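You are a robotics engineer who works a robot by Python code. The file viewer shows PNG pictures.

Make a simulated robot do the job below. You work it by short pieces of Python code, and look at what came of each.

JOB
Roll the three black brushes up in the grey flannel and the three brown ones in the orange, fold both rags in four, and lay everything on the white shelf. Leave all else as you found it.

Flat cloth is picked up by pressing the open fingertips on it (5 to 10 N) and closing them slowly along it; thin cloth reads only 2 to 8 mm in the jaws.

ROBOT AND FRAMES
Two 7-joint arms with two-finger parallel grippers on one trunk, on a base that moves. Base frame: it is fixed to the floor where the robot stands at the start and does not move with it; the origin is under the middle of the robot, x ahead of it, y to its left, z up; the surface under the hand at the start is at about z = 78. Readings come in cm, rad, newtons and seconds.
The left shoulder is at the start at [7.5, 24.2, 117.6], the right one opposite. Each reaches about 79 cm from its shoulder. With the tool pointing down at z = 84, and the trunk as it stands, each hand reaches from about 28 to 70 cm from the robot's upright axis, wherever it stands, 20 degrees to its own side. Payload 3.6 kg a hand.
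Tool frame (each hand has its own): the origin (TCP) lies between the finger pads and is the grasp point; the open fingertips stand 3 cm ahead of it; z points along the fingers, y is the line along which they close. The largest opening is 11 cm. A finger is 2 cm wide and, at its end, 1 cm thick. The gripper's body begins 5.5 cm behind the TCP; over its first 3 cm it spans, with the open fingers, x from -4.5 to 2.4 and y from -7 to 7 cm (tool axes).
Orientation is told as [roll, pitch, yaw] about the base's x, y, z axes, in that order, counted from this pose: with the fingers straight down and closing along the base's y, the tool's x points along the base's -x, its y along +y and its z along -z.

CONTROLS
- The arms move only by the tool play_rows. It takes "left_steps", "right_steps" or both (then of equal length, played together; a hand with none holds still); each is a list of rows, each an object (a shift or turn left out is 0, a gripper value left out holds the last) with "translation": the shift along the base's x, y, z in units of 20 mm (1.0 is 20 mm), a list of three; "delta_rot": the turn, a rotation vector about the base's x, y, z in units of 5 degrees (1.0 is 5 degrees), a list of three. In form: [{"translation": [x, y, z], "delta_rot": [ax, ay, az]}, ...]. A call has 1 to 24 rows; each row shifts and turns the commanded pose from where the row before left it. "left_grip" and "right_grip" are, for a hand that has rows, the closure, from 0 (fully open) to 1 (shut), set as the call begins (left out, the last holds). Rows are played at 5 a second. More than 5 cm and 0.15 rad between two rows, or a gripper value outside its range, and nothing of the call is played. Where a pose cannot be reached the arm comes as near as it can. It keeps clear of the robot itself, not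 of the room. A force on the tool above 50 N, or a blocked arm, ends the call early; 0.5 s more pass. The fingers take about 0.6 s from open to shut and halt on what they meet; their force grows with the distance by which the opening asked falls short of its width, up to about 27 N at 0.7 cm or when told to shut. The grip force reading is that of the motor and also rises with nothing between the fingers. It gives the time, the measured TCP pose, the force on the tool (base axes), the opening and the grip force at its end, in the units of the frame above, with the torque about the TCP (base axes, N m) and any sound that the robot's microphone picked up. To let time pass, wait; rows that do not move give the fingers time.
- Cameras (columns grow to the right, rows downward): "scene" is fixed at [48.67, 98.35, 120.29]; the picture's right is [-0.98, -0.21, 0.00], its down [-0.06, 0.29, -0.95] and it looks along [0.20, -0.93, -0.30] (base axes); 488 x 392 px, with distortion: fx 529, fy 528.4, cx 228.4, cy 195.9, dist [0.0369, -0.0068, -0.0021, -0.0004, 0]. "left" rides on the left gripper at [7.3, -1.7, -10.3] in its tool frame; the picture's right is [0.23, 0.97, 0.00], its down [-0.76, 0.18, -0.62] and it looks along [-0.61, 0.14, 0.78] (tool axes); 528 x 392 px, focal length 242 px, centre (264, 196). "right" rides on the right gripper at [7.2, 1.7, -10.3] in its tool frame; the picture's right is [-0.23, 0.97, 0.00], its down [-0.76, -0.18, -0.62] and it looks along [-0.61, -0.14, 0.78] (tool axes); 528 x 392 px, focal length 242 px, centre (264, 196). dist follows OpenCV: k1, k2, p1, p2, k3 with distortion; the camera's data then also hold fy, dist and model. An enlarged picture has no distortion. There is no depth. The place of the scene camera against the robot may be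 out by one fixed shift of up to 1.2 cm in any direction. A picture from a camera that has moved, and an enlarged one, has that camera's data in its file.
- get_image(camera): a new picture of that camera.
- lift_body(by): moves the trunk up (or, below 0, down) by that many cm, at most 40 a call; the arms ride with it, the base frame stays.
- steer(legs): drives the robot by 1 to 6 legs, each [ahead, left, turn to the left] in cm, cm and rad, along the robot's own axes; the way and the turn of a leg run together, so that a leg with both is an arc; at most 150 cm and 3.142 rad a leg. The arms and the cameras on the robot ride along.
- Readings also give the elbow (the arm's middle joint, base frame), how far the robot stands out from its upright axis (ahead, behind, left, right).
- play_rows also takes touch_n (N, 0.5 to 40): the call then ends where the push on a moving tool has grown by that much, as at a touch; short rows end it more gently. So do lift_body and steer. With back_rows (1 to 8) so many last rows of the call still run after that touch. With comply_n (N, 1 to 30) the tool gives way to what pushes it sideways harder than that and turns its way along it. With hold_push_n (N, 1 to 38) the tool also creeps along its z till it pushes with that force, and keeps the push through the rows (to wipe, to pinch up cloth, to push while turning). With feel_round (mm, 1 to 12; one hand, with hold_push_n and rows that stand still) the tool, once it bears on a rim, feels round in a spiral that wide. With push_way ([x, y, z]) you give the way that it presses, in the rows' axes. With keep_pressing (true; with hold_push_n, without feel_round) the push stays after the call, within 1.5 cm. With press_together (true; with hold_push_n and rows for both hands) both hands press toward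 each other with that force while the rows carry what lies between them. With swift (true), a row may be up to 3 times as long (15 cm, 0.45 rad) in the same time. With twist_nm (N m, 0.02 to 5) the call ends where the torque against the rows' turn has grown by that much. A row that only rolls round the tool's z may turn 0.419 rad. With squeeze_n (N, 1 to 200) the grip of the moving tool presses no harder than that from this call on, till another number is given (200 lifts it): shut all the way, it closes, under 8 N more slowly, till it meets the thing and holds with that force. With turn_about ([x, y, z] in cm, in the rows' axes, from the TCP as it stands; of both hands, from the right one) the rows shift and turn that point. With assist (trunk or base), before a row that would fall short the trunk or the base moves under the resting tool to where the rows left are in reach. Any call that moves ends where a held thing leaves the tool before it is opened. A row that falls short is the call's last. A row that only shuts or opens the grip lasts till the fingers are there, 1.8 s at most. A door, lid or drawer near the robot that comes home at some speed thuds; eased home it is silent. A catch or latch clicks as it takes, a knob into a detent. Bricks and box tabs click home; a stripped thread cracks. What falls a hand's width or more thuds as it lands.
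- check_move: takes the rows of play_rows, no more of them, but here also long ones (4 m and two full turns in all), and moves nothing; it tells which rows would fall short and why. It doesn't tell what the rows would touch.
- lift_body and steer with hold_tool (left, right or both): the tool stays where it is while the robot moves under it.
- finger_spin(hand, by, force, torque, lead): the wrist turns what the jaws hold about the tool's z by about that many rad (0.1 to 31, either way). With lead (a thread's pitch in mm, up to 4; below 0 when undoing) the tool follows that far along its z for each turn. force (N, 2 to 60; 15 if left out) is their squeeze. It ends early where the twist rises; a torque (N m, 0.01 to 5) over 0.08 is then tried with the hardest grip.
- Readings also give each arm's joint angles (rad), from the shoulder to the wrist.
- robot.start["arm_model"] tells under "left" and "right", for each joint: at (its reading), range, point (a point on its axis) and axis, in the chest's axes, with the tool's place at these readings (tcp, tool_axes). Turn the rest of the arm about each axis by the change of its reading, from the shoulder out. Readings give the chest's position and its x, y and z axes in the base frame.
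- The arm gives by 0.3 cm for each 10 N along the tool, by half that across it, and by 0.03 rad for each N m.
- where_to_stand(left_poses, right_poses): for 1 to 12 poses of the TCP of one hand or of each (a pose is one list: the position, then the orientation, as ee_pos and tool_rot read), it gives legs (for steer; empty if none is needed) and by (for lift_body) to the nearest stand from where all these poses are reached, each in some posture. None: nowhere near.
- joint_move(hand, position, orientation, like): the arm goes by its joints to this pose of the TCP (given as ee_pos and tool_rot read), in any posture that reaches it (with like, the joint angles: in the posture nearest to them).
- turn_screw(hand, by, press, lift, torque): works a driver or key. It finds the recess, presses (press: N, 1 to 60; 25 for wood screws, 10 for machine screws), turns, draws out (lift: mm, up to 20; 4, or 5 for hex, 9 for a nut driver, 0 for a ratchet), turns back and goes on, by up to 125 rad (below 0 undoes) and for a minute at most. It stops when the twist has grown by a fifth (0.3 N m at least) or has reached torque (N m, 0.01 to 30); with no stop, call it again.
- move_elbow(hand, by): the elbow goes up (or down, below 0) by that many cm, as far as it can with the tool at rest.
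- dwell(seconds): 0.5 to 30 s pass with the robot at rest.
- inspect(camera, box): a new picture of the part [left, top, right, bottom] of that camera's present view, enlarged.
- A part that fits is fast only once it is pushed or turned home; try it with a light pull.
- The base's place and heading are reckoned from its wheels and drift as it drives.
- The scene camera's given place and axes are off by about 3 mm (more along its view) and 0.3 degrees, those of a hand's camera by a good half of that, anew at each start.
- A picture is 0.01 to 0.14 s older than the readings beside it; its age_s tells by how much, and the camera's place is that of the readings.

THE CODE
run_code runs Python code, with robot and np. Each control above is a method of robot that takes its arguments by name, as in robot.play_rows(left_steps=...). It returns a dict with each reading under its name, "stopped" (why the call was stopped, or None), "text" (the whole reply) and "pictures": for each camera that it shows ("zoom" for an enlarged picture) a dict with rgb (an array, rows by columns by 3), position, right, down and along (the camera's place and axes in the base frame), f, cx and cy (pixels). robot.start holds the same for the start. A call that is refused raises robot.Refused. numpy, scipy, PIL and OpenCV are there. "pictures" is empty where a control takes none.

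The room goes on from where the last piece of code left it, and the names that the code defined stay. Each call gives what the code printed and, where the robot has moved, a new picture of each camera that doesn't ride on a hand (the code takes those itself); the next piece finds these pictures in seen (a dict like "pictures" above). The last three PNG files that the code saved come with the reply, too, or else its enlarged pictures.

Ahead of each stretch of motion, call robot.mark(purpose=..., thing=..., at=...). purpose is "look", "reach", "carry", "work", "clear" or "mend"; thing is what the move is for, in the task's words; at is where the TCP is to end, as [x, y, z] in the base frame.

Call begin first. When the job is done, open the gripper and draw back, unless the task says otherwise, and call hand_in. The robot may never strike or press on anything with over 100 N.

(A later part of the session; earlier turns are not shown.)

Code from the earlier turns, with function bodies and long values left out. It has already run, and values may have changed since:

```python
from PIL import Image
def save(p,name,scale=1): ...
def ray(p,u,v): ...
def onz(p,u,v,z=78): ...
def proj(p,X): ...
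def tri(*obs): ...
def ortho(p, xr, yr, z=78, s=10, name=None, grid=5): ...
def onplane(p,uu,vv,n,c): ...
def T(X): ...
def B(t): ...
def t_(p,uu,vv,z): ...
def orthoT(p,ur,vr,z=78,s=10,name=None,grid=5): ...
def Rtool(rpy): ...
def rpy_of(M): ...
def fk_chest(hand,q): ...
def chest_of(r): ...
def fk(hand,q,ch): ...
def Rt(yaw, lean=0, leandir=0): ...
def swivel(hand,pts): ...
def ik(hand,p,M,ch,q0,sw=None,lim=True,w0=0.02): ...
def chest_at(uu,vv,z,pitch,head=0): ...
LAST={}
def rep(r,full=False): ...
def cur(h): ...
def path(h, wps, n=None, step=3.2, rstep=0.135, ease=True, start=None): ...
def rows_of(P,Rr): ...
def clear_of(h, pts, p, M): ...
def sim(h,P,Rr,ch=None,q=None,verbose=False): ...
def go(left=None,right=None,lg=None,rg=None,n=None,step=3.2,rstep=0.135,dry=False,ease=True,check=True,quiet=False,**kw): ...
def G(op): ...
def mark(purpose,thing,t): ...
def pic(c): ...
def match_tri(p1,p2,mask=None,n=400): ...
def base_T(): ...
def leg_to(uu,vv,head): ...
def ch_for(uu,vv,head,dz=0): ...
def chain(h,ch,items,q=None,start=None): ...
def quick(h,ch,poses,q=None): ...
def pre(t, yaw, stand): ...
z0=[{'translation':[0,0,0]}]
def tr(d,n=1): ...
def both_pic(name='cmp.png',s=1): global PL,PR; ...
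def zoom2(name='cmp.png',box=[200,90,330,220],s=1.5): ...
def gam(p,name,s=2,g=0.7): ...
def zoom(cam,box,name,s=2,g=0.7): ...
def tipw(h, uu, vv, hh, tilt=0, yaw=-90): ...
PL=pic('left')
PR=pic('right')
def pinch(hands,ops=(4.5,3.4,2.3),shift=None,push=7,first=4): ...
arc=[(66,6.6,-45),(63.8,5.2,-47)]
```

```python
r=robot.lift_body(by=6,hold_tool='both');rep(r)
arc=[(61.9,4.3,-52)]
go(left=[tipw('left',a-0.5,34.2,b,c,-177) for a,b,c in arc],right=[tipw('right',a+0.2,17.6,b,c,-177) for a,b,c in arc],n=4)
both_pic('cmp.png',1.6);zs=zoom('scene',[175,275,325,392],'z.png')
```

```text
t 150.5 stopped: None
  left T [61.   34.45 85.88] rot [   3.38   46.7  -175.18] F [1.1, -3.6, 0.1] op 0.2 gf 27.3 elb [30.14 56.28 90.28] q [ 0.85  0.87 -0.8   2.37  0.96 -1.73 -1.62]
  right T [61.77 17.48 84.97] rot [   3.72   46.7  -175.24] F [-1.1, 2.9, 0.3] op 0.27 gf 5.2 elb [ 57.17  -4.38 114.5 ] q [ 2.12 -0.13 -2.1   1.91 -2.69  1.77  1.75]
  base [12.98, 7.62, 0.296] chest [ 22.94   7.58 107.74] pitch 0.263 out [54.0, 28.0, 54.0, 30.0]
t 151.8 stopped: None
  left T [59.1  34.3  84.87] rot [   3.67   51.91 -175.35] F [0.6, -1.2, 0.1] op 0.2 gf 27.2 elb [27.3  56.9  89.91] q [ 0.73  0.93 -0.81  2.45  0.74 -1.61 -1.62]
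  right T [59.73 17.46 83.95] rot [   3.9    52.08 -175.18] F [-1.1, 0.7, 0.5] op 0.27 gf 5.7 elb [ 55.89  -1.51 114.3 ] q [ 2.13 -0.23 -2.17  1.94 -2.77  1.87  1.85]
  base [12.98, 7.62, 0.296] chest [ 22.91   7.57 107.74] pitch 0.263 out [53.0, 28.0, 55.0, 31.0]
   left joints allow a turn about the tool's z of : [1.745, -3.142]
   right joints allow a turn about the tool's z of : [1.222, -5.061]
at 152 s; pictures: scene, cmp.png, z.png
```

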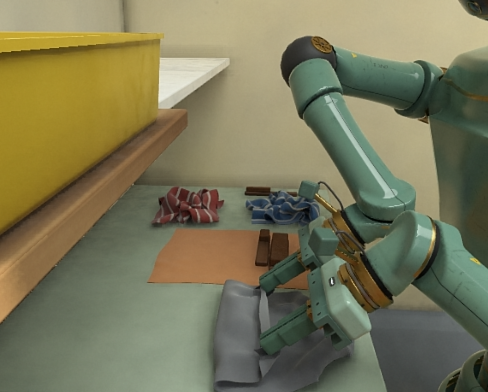

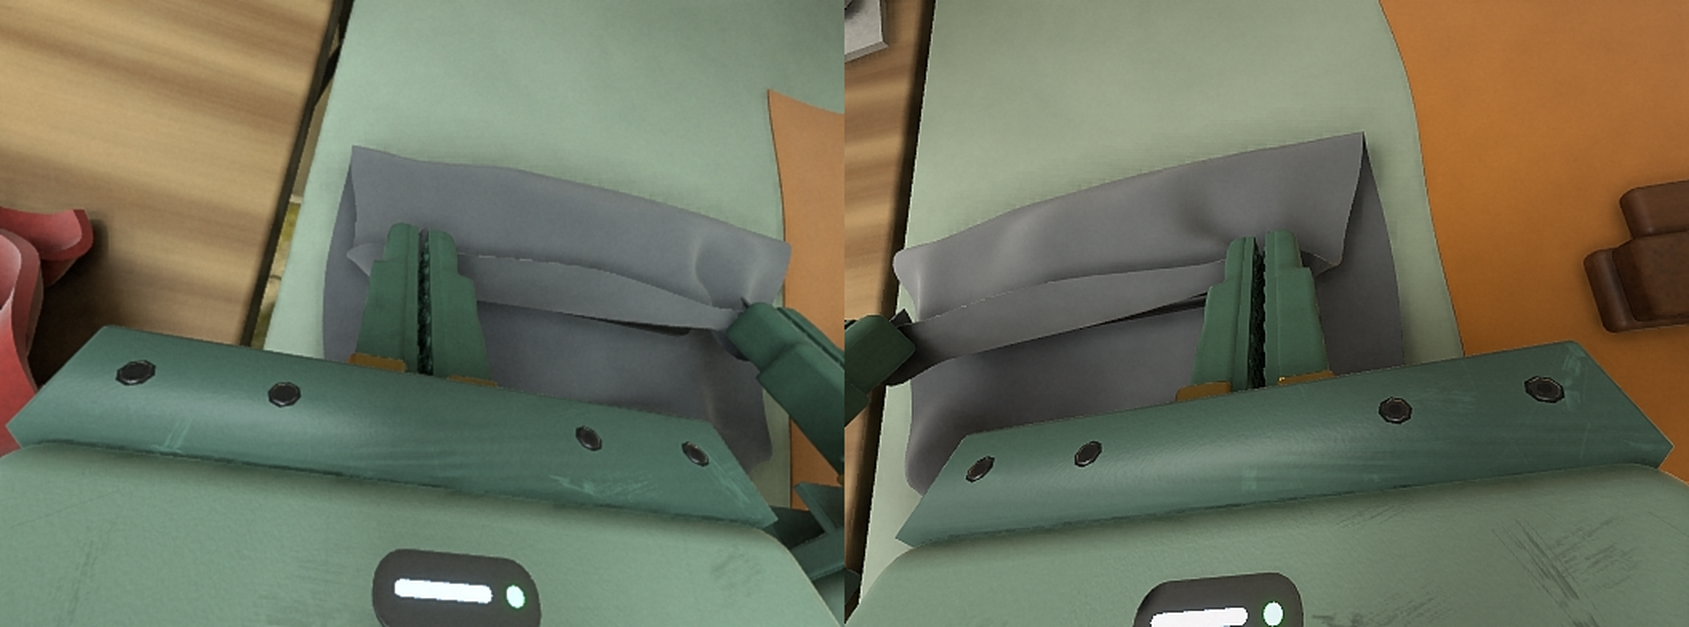

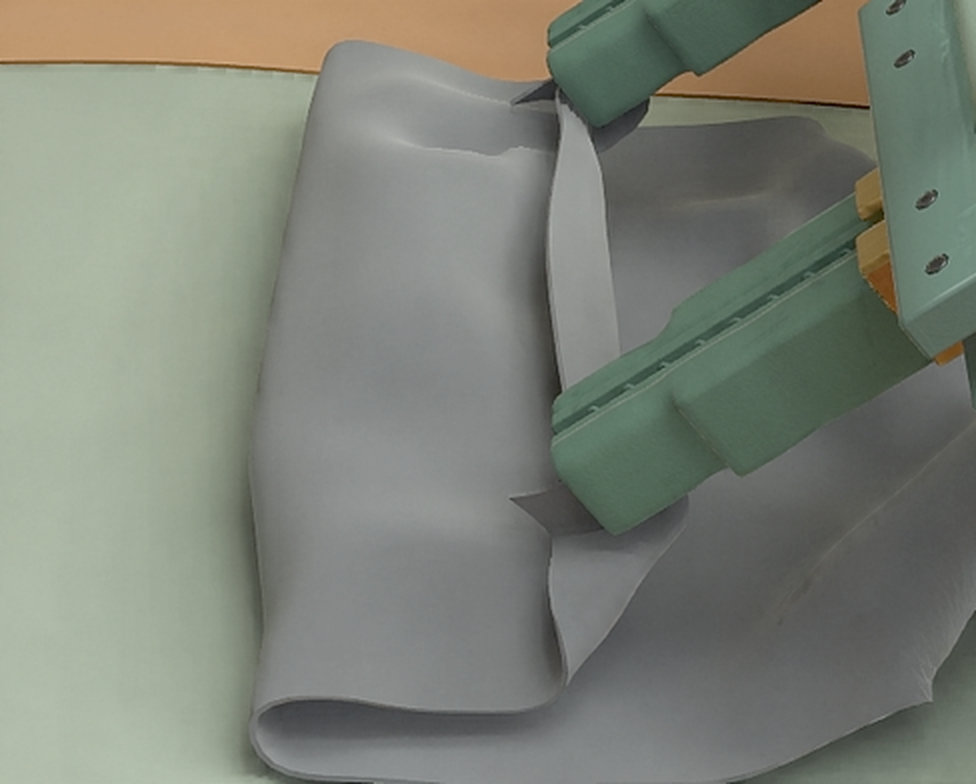

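```python
mark('clear','grey flannel',[60,17.4,86.5])
r=robot.play_rows(left_steps=tr([-0.5,0,-0.1],2),right_steps=tr([-0.5,0,-0.1],2),left_grip=G(1.6),right_grip=G(1.6));LAST['r']=r
go(left=[tipw('left',59.6,34.6,6.2,-40,-177)],right=[tipw('right',60.3,17.0,6.2,-40,-177)],n=4)
both_pic('cmp.png',1.6);zs=zoom('scene',[175,275,325,392],'z.png')
```

```text
t 153.9 stopped: None
  left T [57.66 34.55 87.24] rot [   2.01   39.76 -176.38] F [0.1, 0.0, 0.1] op 1.63 gf 0.1 elb [30.56 57.25 92.09] q [ 0.92  0.91 -0.78  2.46  1.25 -1.93 -1.5 ]
  right T [58.35 16.99 86.32] rot [   2.64   40.11 -175.75] F [-0.4, -0.8, 0.3] op 1.56 gf 0.0 elb [ 57.44  -5.51 115.23] q [ 2.14 -0.08 -2.    1.99 -2.59  1.8   1.72]
  base [12.98, 7.62, 0.296] chest [ 22.92   7.58 107.74] pitch 0.263 out [51.0, 28.0, 55.0, 30.0]
   left joints allow a turn about the tool's z of : [1.571, -5.236]
   right joints allow a turn about the tool's z of : [1.396, -5.236]
at 154 s; pictures: scene, cmp.png, z.png
```

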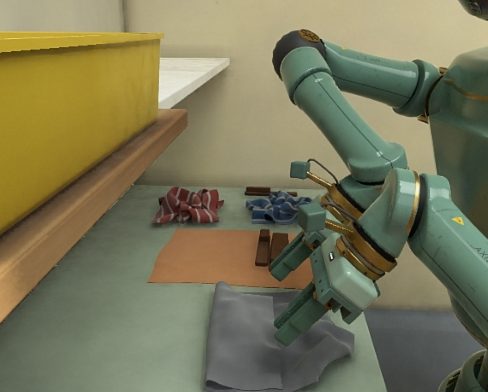

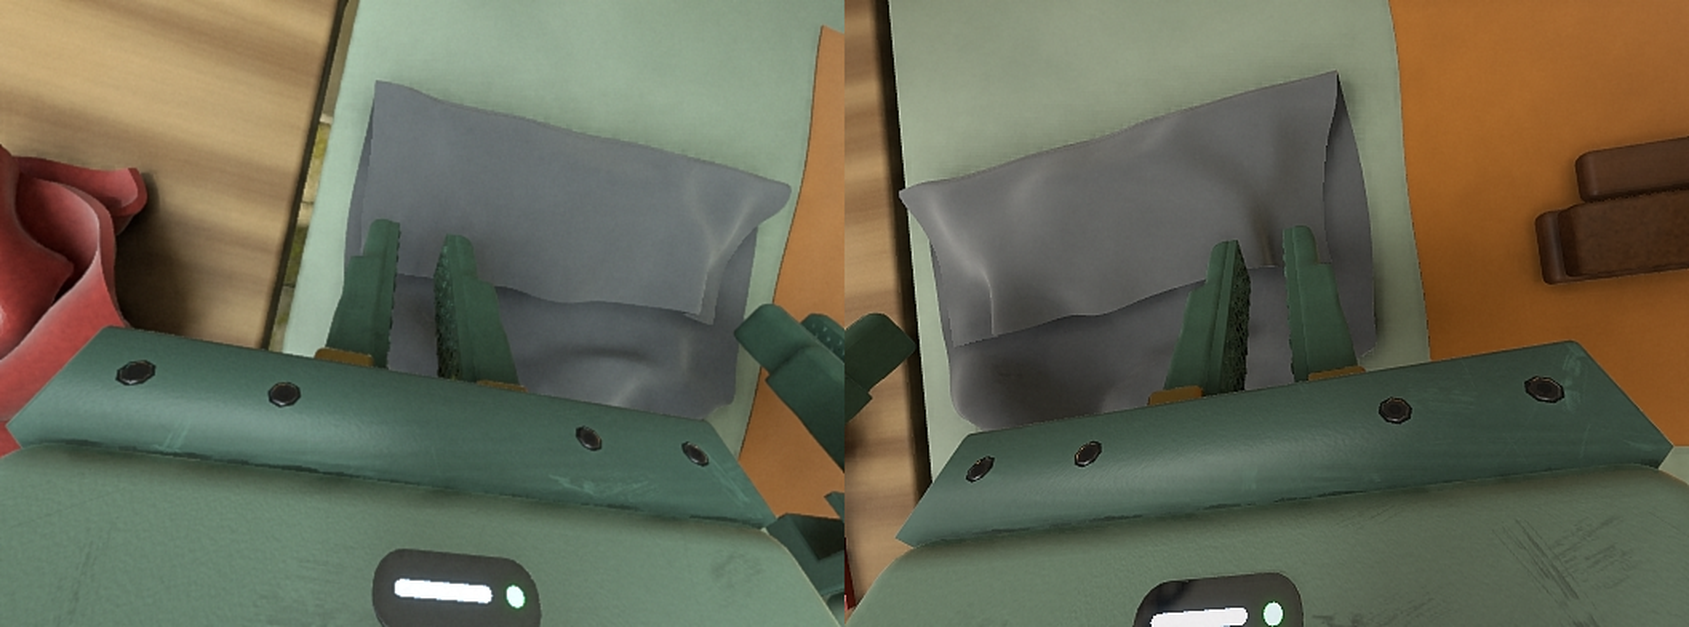

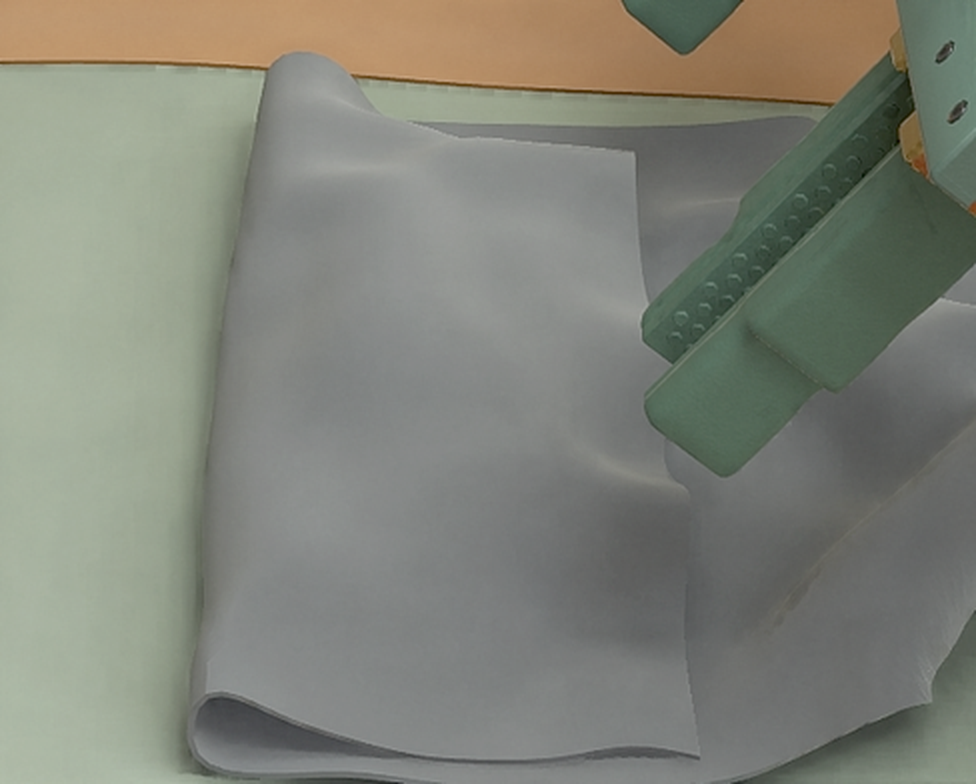

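```python
def cp(x,y): # pixel in the 1.6x side-by-side picture
    x/=1.6;y/=1.6
    return (PL,x,y) if x<528 else (PR,x-528,y)
def t3(*o):
    X,e=tri(*o);return T(X),e
print('left flap corner',t3(cp(955,347),(zs,699/2,757/2)))
print('right flap corner',t3(cp(712,324),(zs,635/2,151/2)))
print('left fold top',t3(cp(376,81),cp(900,190)))
print('right fold top',t3(cp(790,185),cp(1337,72)))
a=orthoT(PR,(46,76),(8,42),z=78.2,s=24,grid=1);b=orthoT(PL,(46,76),(8,42),z=78.9,s=24,grid=1)
def enh(im):
    g=im.astype(float);lo,hi=np.percentile(g,[15,99]);return np.clip((g-lo)/(hi-lo)*255,0,255).astype(np.uint8)
Image.fromarray(np.hstack([enh(b),enh(a)])).save('o.png')
zz=zoom('scene',[195,335,295,392],'z.png',g=0.55)
```

```text
left flap corner (array([58.53, 36.84, 78.12]), [0.09, 0.09])
right flap corner (array([60.47, 15.86, 79.67]), [0.22, 0.22])
left fold top (array([68.13, 38.14, 79.54]), [0.43, 0.43])
right fold top (array([69.5 , 13.01, 80.29]), [0.45, 0.45])
at 154 s; pictures: o.png, z.png
```

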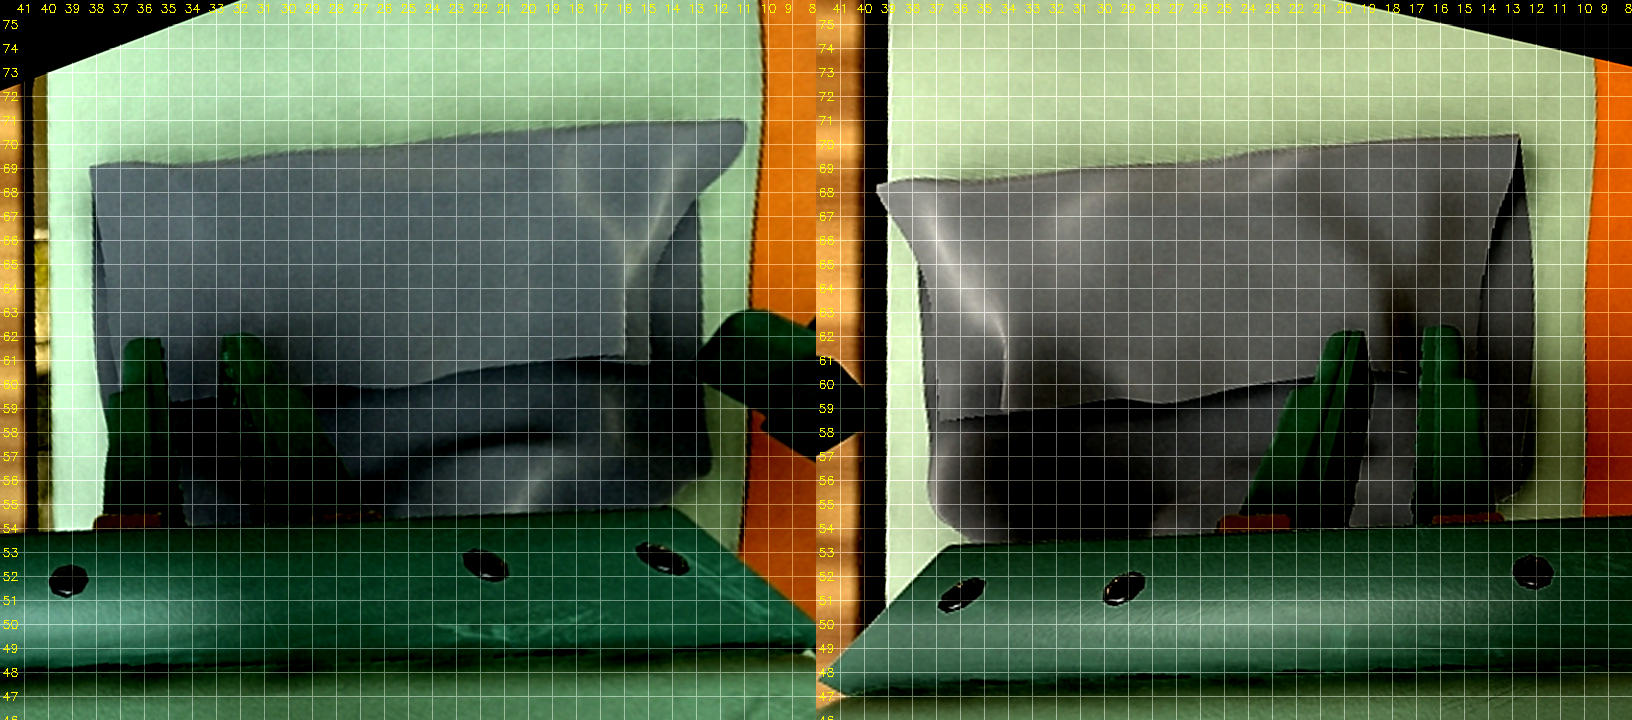

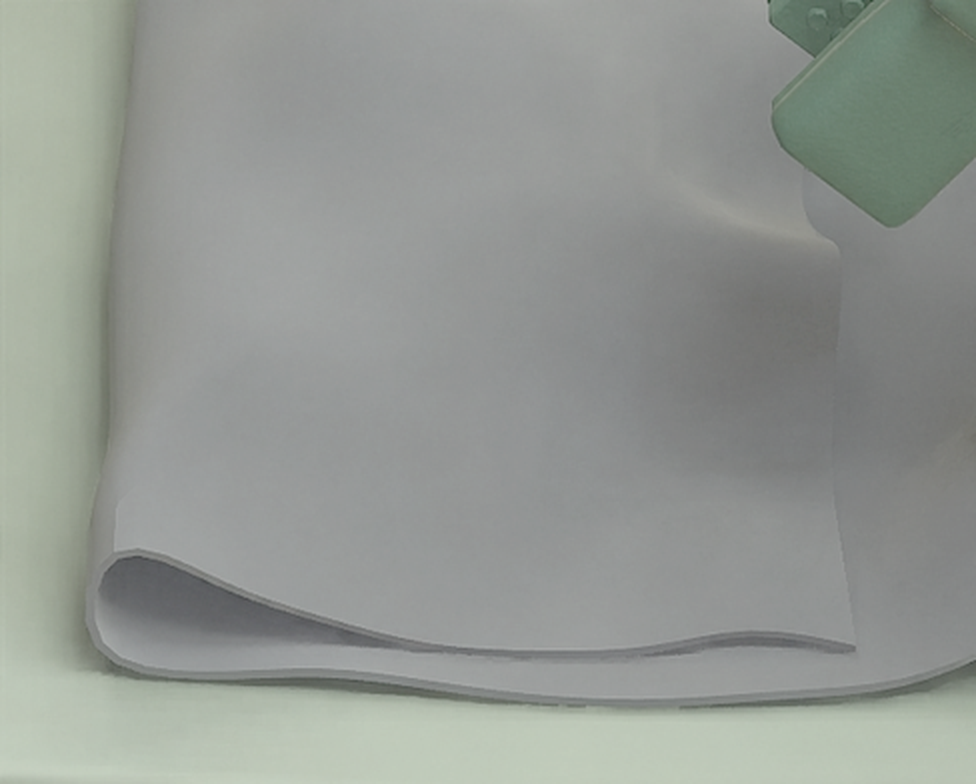

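```python
mark('reach','grey roll',[65.8,25,86.5])
WL=[([61,32,88],Rt(-150,25,0)),([65.8,25.2,86.8],Rt(-86))]
WR=[([57,9,87.5],Rt(-180,20,0)),([55,3,87],Rt(-180))]
go(left=WL,right=WR,dry=True)
go(left=WL,right=WR,lg=G(7.7),rg=G(5.6))
both_pic('cmp.png',1.6)
b=orthoT(PL,(54,76),(8,42),z=80.2,s=32,grid=1);Image.fromarray(enh(b)).save('o.png')
```

```text
rows 14
left sim: err 0.00 shelf 4.5 wall 75.2 end q [ 1.58  0.42 -1.27  1.61  2.13 -2.22  0.25] elb [ 47.19  46.77 100.63] sw 73
right sim: err 0.00 shelf 7.5 wall 23.3 end q [ 2.02  0.57 -1.8   2.21 -2.02  1.64  1.31] elb [ 58.6  -25.17 111.57] sw 101
check: every row is in reach
t 157.2 stopped: None
  left T [65.76 25.21 86.72] rot [ -0.11   0.   -85.74] F [0.1, 0.1, 0.2] op 7.68 gf 0.0 elb [ 47.14  46.75 100.51] q [ 1.58  0.42 -1.26  1.62  2.13 -2.23  0.26]
  right T [54.94  3.   87.  ] rot [  -0.17    0.11 -179.99] F [-0.4, -0.1, -0.1] op 5.58 gf 0.1 elb [ 58.58 -25.27 111.39] q [ 2.01  0.57 -1.8   2.22 -2.03  1.65  1.31]
  base [12.98, 7.62, 0.296] chest [ 22.94   7.58 107.72] pitch 0.263 out [61.0, 28.0, 42.0, 45.0]
   left joints allow a turn about the tool's z of : [3.491, -3.491]
   right joints allow a turn about the tool's z of : [2.269, -4.363]
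at 157 s; pictures: scene, cmp.png, o.png
```

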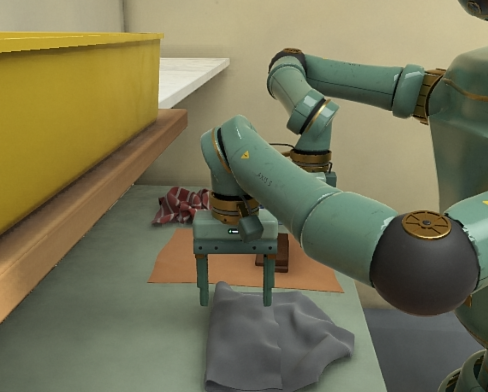

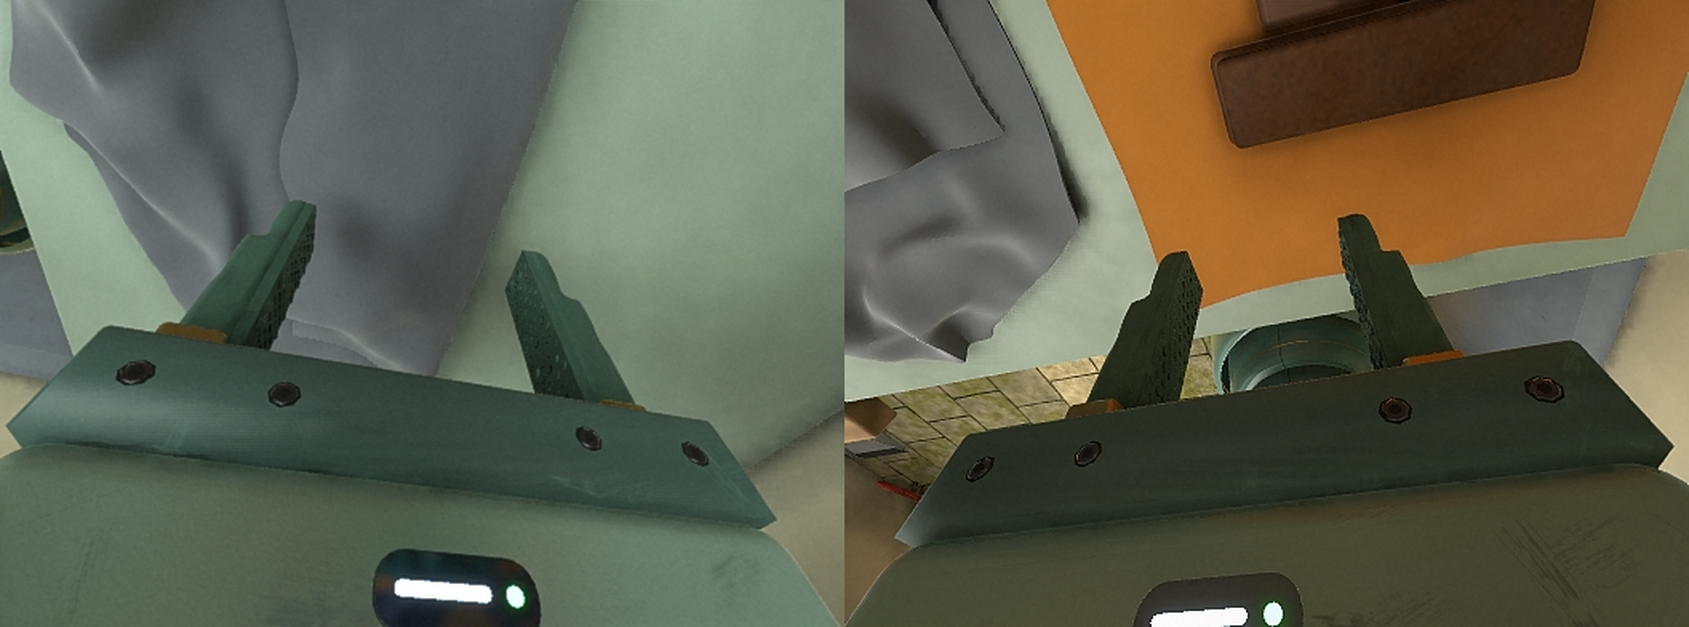

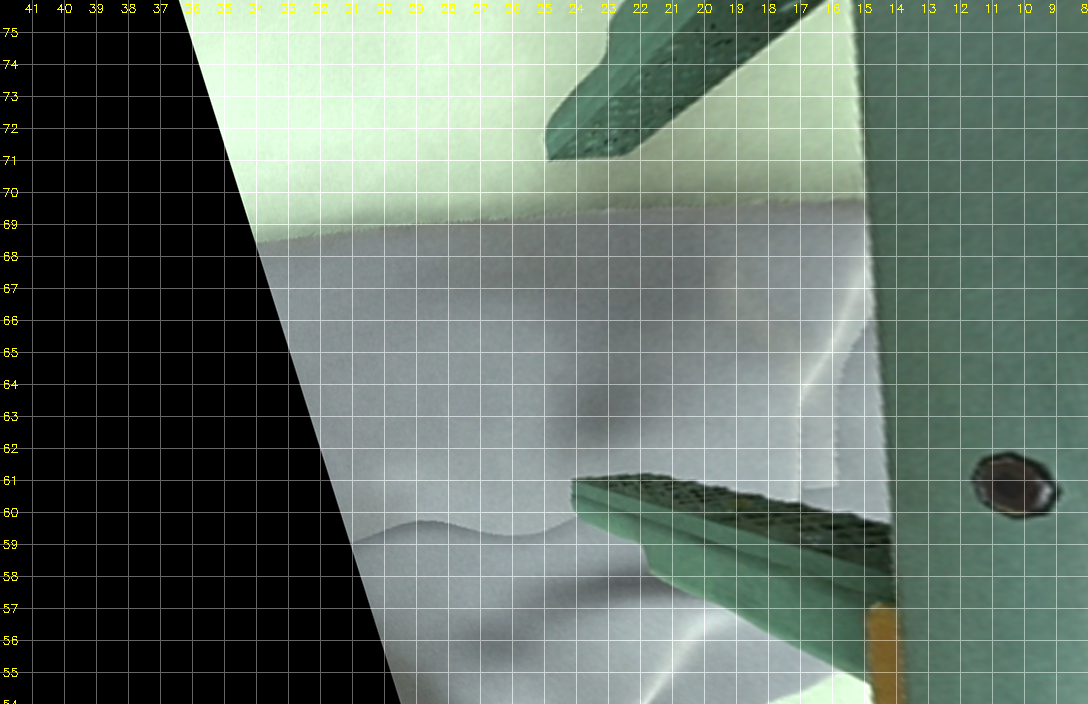

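```python
r=go(left=[([65.8,25.0,85.2],Rt(-86))],n=2,lg=G(8.3),ease=False,quiet=True)
r=go(left=[([65.8,25.0,81.95],Rt(-86))],n=6,touch_n=3,ease=False)
if T(r['left_ee_pos'])[2]<82.5:
    r=robot.play_rows(left_steps=z0,left_grip=1.0,squeeze_n=12);rep(r)
PL=pic('left');gam(PL,'left.png');zs=zoom('scene',[175,275,325,392],'z.png')
```

```text
t 159.8 stopped: None
  left T [65.86 24.92 82.  ] rot [ -0.11   0.   -86.09] F [-0.1, -0.2, 1.0] op 8.3 gf 0.0 elb [46.35 45.94 96.9 ] q [ 1.45  0.4  -1.23  1.59  1.98 -2.18  0.18]
  right T [54.95  2.99 86.99] rot [  -0.17    0.11 -179.99] F [-0.3, -0.3, 0.2] op 5.58 gf 0.1 elb [ 58.58 -25.27 111.39] q [ 2.01  0.57 -1.8   2.22 -2.03  1.65  1.31]
  base [12.98, 7.62, 0.296] chest [ 22.91   7.56 107.76] pitch 0.263 out [61.0, 28.0, 41.0, 45.0]
   left joints allow a turn about the tool's z of : [3.491, -2.967]
t 161.5 stopped: None
  left T [65.91 24.96 81.98] rot [ -0.17   0.   -86.09] F [0.0, -0.1, 0.1] op 6.19 gf 10.5 elb [46.46 45.91 96.9 ] q [ 1.45  0.4  -1.23  1.59  1.98 -2.18  0.18]
  right T [54.96  2.99 86.99] rot [  -0.17    0.11 -179.99] F [-0.1, -0.5, 0.2] op 5.58 gf 0.0 elb [ 58.58 -25.27 111.39] q [ 2.01  0.57 -1.8   2.22 -2.03  1.65  1.31]
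  base [12.98, 7.62, 0.296] chest [ 22.93   7.56 107.76] pitch 0.263 out [61.0, 28.0, 41.0, 45.0]
   left_mean force : [0.01, -0.07, 0.48]
   right_mean force : [-0.29, -0.28, 0.18]
   left joints allow a turn about the tool's z of : [3.491, -2.967]
at 162 s; pictures: scene, left.png, z.png
```

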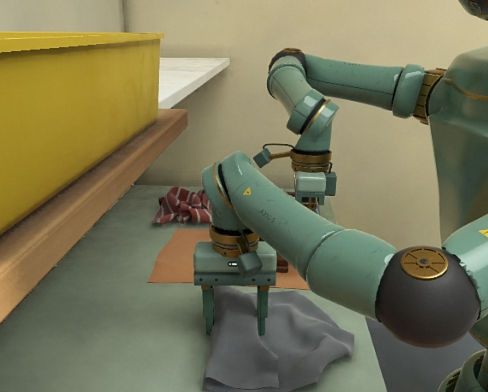

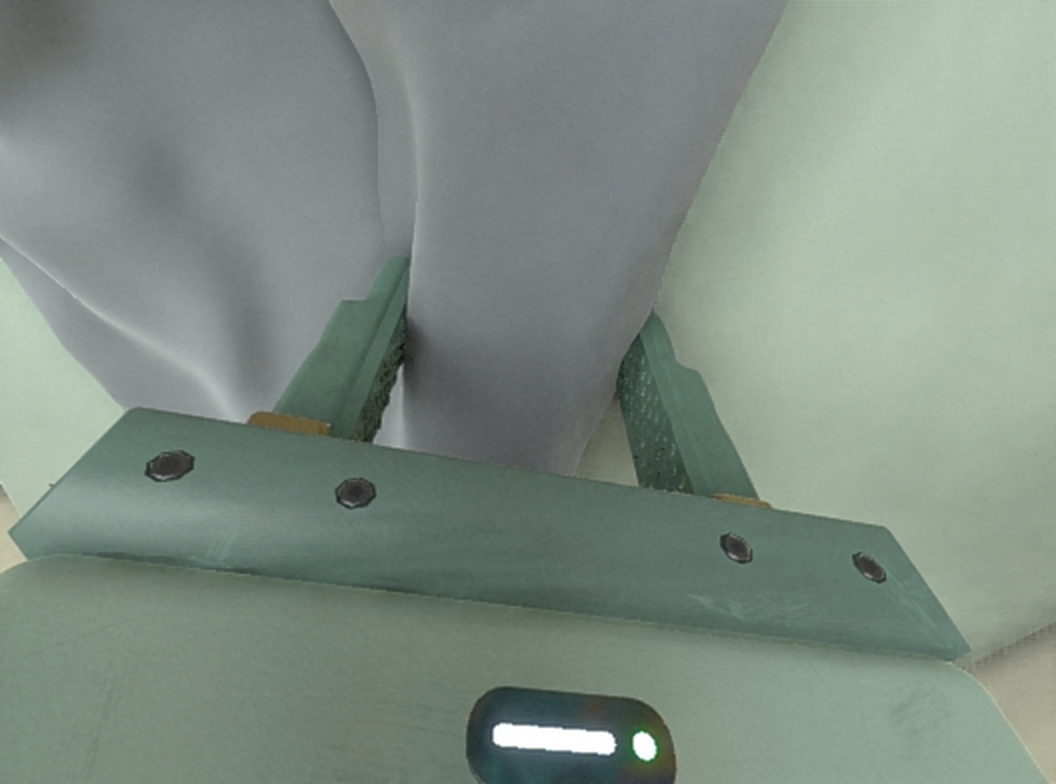

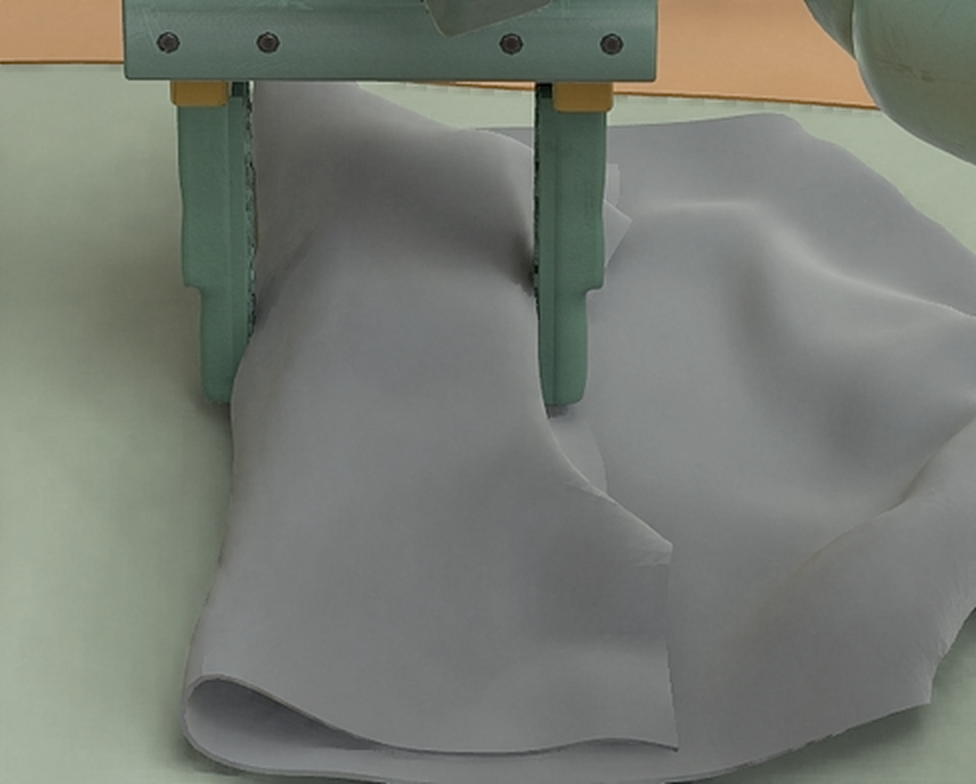

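```python
W=[([64,25,86],Rt(-88)),([57,25,96],Rt(-90,4,0)),([52,25,106],Rt(-90,10,0))]
go(left=W,dry=True,step=2.5)
mark('mend','grey roll',[52,25,106])
go(left=W[:1],step=1.5,quiet=True)
r=robot.dwell(seconds=0.5);rep(r)
zs=zoom('scene',[175,255,345,392],'z.png')
```

```text
rows 13
left sim: err 0.00 shelf 6.5 wall 75.0 end q [ 2.15  0.63 -1.27  2.15  2.69 -2.25  0.64] elb [ 42.61  52.02 116.3 ] sw 88
check: every row is in reach
t 166.4 stopped: None
  left T [63.96 25.   85.96] rot [  0.     0.   -87.57] F [0.3, 0.1, -1.0] op 6.15 gf 10.9 elb [46.53 47.54 99.78] q [ 1.55  0.45 -1.26  1.71  2.12 -2.22  0.28]
  right T [54.95  3.   86.99] rot [  -0.17    0.11 -179.99] F [-0.3, -0.2, 0.3] op 5.58 gf 0.0 elb [ 58.56 -25.28 111.49] q [ 2.01  0.57 -1.8   2.22 -2.03  1.65  1.31]
  base [12.98, 7.62, 0.296] chest [ 22.92   7.56 107.76] pitch 0.263 out [59.0, 28.0, 42.0, 45.0]
   left_mean force : [0.34, -0.04, -0.94]
   right_mean force : [-0.34, -0.29, 0.14]
at 166 s; pictures: scene, z.png
```

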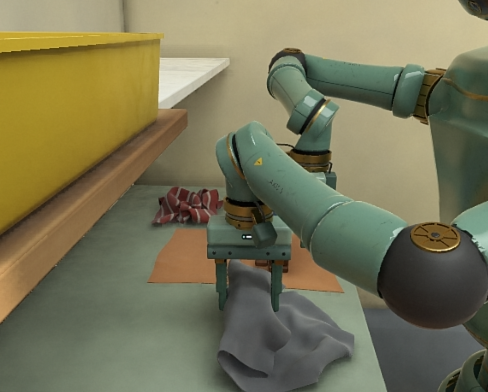

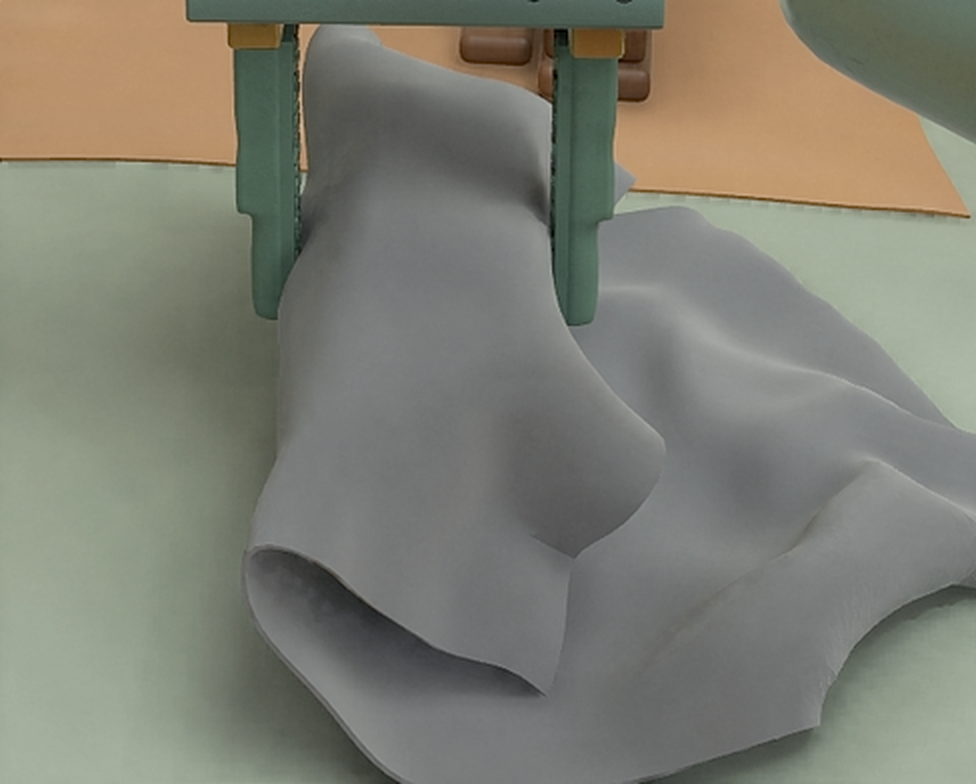

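```python
go(left=W[1:],step=2.4)
both_pic('cmp.png',1.6);zs=zoom('scene',[225,130,425,392],'z.png')
```

```text
t 169.1 stopped: None
  left T [ 51.97  25.02 106.05] rot [ 10.2   0.  -90.1] F [-0.2, 0.2, -0.8] op 6.12 gf 10.6 elb [ 42.53  52.   116.41] q [ 2.15  0.63 -1.27  2.15  2.69 -2.25  0.64]
  right T [54.94  3.01 86.99] rot [  -0.11    0.11 -179.99] F [-0.5, 0.0, 0.1] op 5.58 gf 0.1 elb [ 58.56 -25.28 111.43] q [ 2.01  0.57 -1.8   2.22 -2.03  1.65  1.31]
  base [12.98, 7.62, 0.296] chest [ 22.9    7.57 107.77] pitch 0.263 out [50.0, 28.0, 47.0, 45.0]
   left joints allow a turn about the tool's z of : [3.84, -3.142]
at 170 s; pictures: scene, cmp.png, z.png
```

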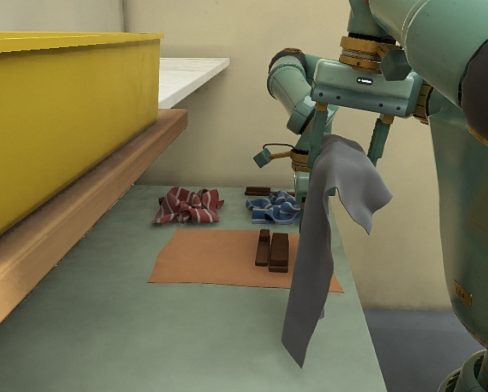

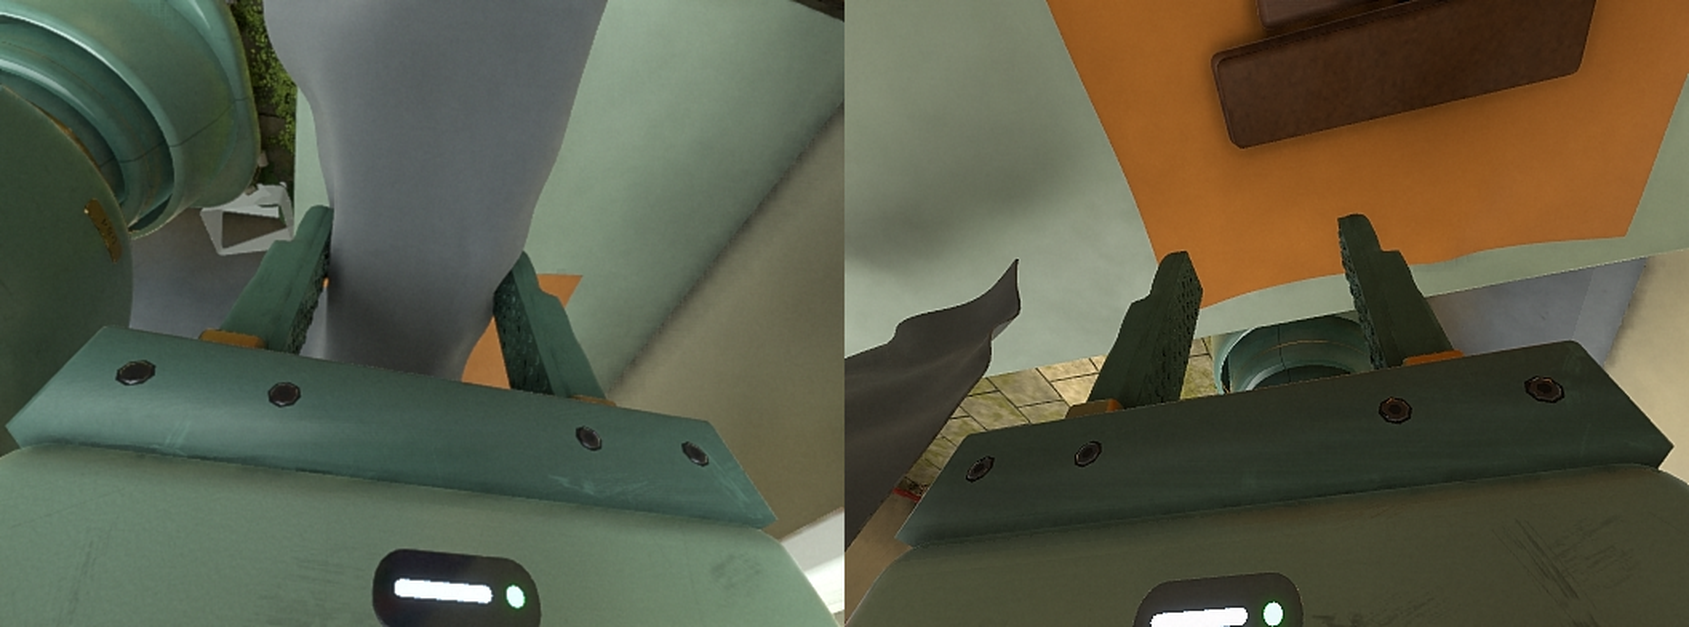

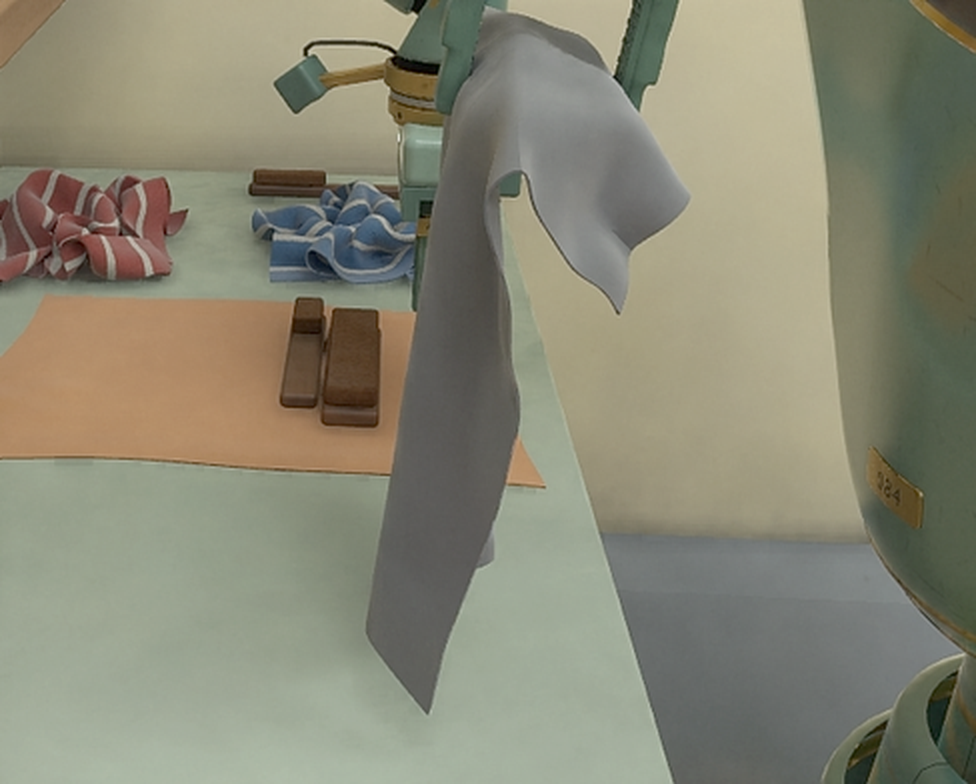

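```python
W1=[([45.3,25.3,105],Rt(-90,10,0))]
W2=[([47.3,25.3,102.3],Rt(-90,9,0)),([57,25.2,92.8],Rt(-90,5,0)),([65.3,25.1,84.6],Rt(-90)),([67.2,25,82.7],None)]
go(left=W1+W2,dry=True,step=2)
mark('carry','grey roll',[67.2,25,82])
r=go(left=W1,step=1.6,quiet=True)
if r:
    r=go(left=W2,step=2)
both_pic('cmp.png',1.6);zs=zoom('scene',[175,255,385,392],'z.png')
```

```text
rows 21
left sim: err 0.00 shelf 6.3 wall 75.0 end q [ 1.48  0.38 -1.24  1.52  1.98 -2.16  0.07] elb [47.05 45.41 97.79] sw 69
check: every row is in reach
t 177.7 stopped: None
  left T [67.16 24.98 82.7 ] rot [  0.4    0.29 -90.27] F [-0.3, -0.2, -0.6] op 6.12 gf 11.3 elb [47.   45.35 97.41] q [ 1.47  0.38 -1.22  1.54  1.98 -2.19  0.08]
  right T [54.95  3.   87.  ] rot [  -0.11    0.17 -179.99] F [-0.4, -0.3, 0.1] op 5.58 gf 0.0 elb [ 58.55 -25.29 111.4 ] q [ 2.01  0.57 -1.8   2.22 -2.03  1.65  1.31]
  base [12.98, 7.62, 0.296] chest [ 22.92   7.55 107.74] pitch 0.263 out [62.0, 28.0, 40.0, 45.0]
   left joints allow a turn about the tool's z of : [3.316, -3.665]
at 178 s; pictures: scene, cmp.png, z.png
```

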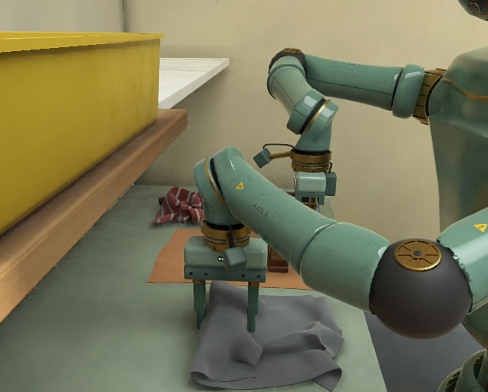

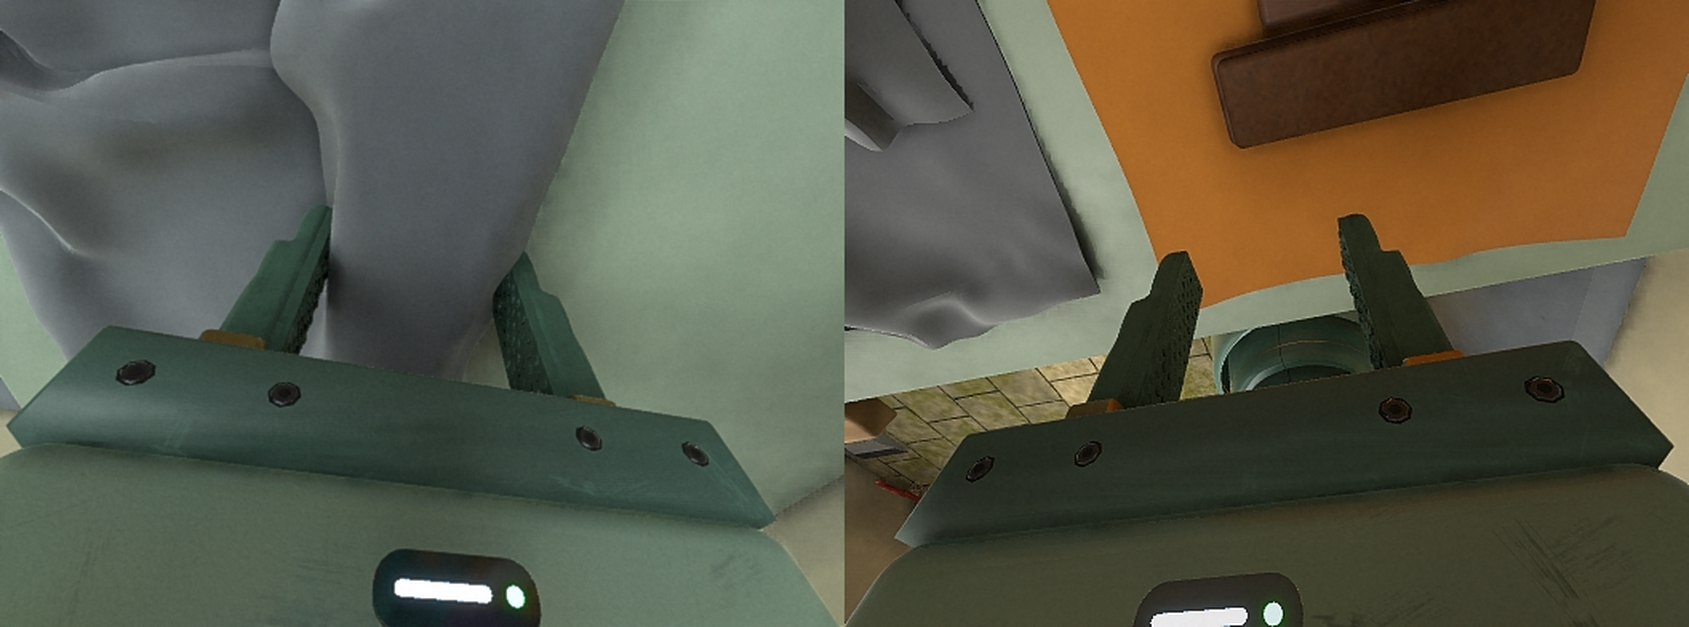

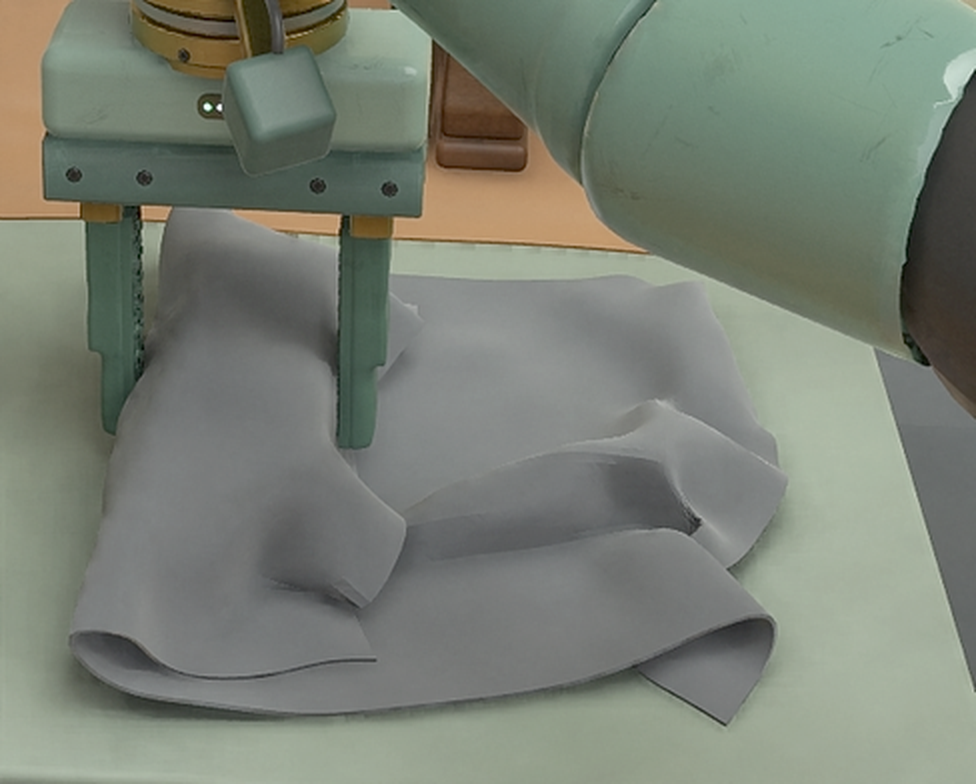

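```python
mark('mend','grey roll',[74,25,83])
go(left=[([74.5,25,83.2],Rt(-90))],step=1.5)
both_pic('cmp.png',1.6);zs=zoom('scene',[135,255,345,392],'z.png')
```

```text
t 179.7 stopped: None
  left T [74.57 25.1  83.19] rot [ -0.23  -0.4  -89.58] F [0.5, 0.9, -0.8] op 6.12 gf 11.0 elb [49.62 39.5  98.7 ] q [ 1.52  0.17 -1.12  1.06  1.86 -2.16 -0.2 ]
  right T [54.95  2.99 87.  ] rot [  -0.17    0.17 -179.99] F [-0.5, -0.4, -0.1] op 5.58 gf 0.1 elb [ 58.58 -25.26 111.5 ] q [ 2.01  0.57 -1.8   2.22 -2.03  1.65  1.31]
  base [12.98, 7.62, 0.296] chest [ 22.9    7.54 107.81] pitch 0.262 out [69.0, 28.0, 35.0, 45.0]
   left joints allow a turn about the tool's z of : [2.793, -3.316]
at 181 s; pictures: scene, cmp.png, z.png
```

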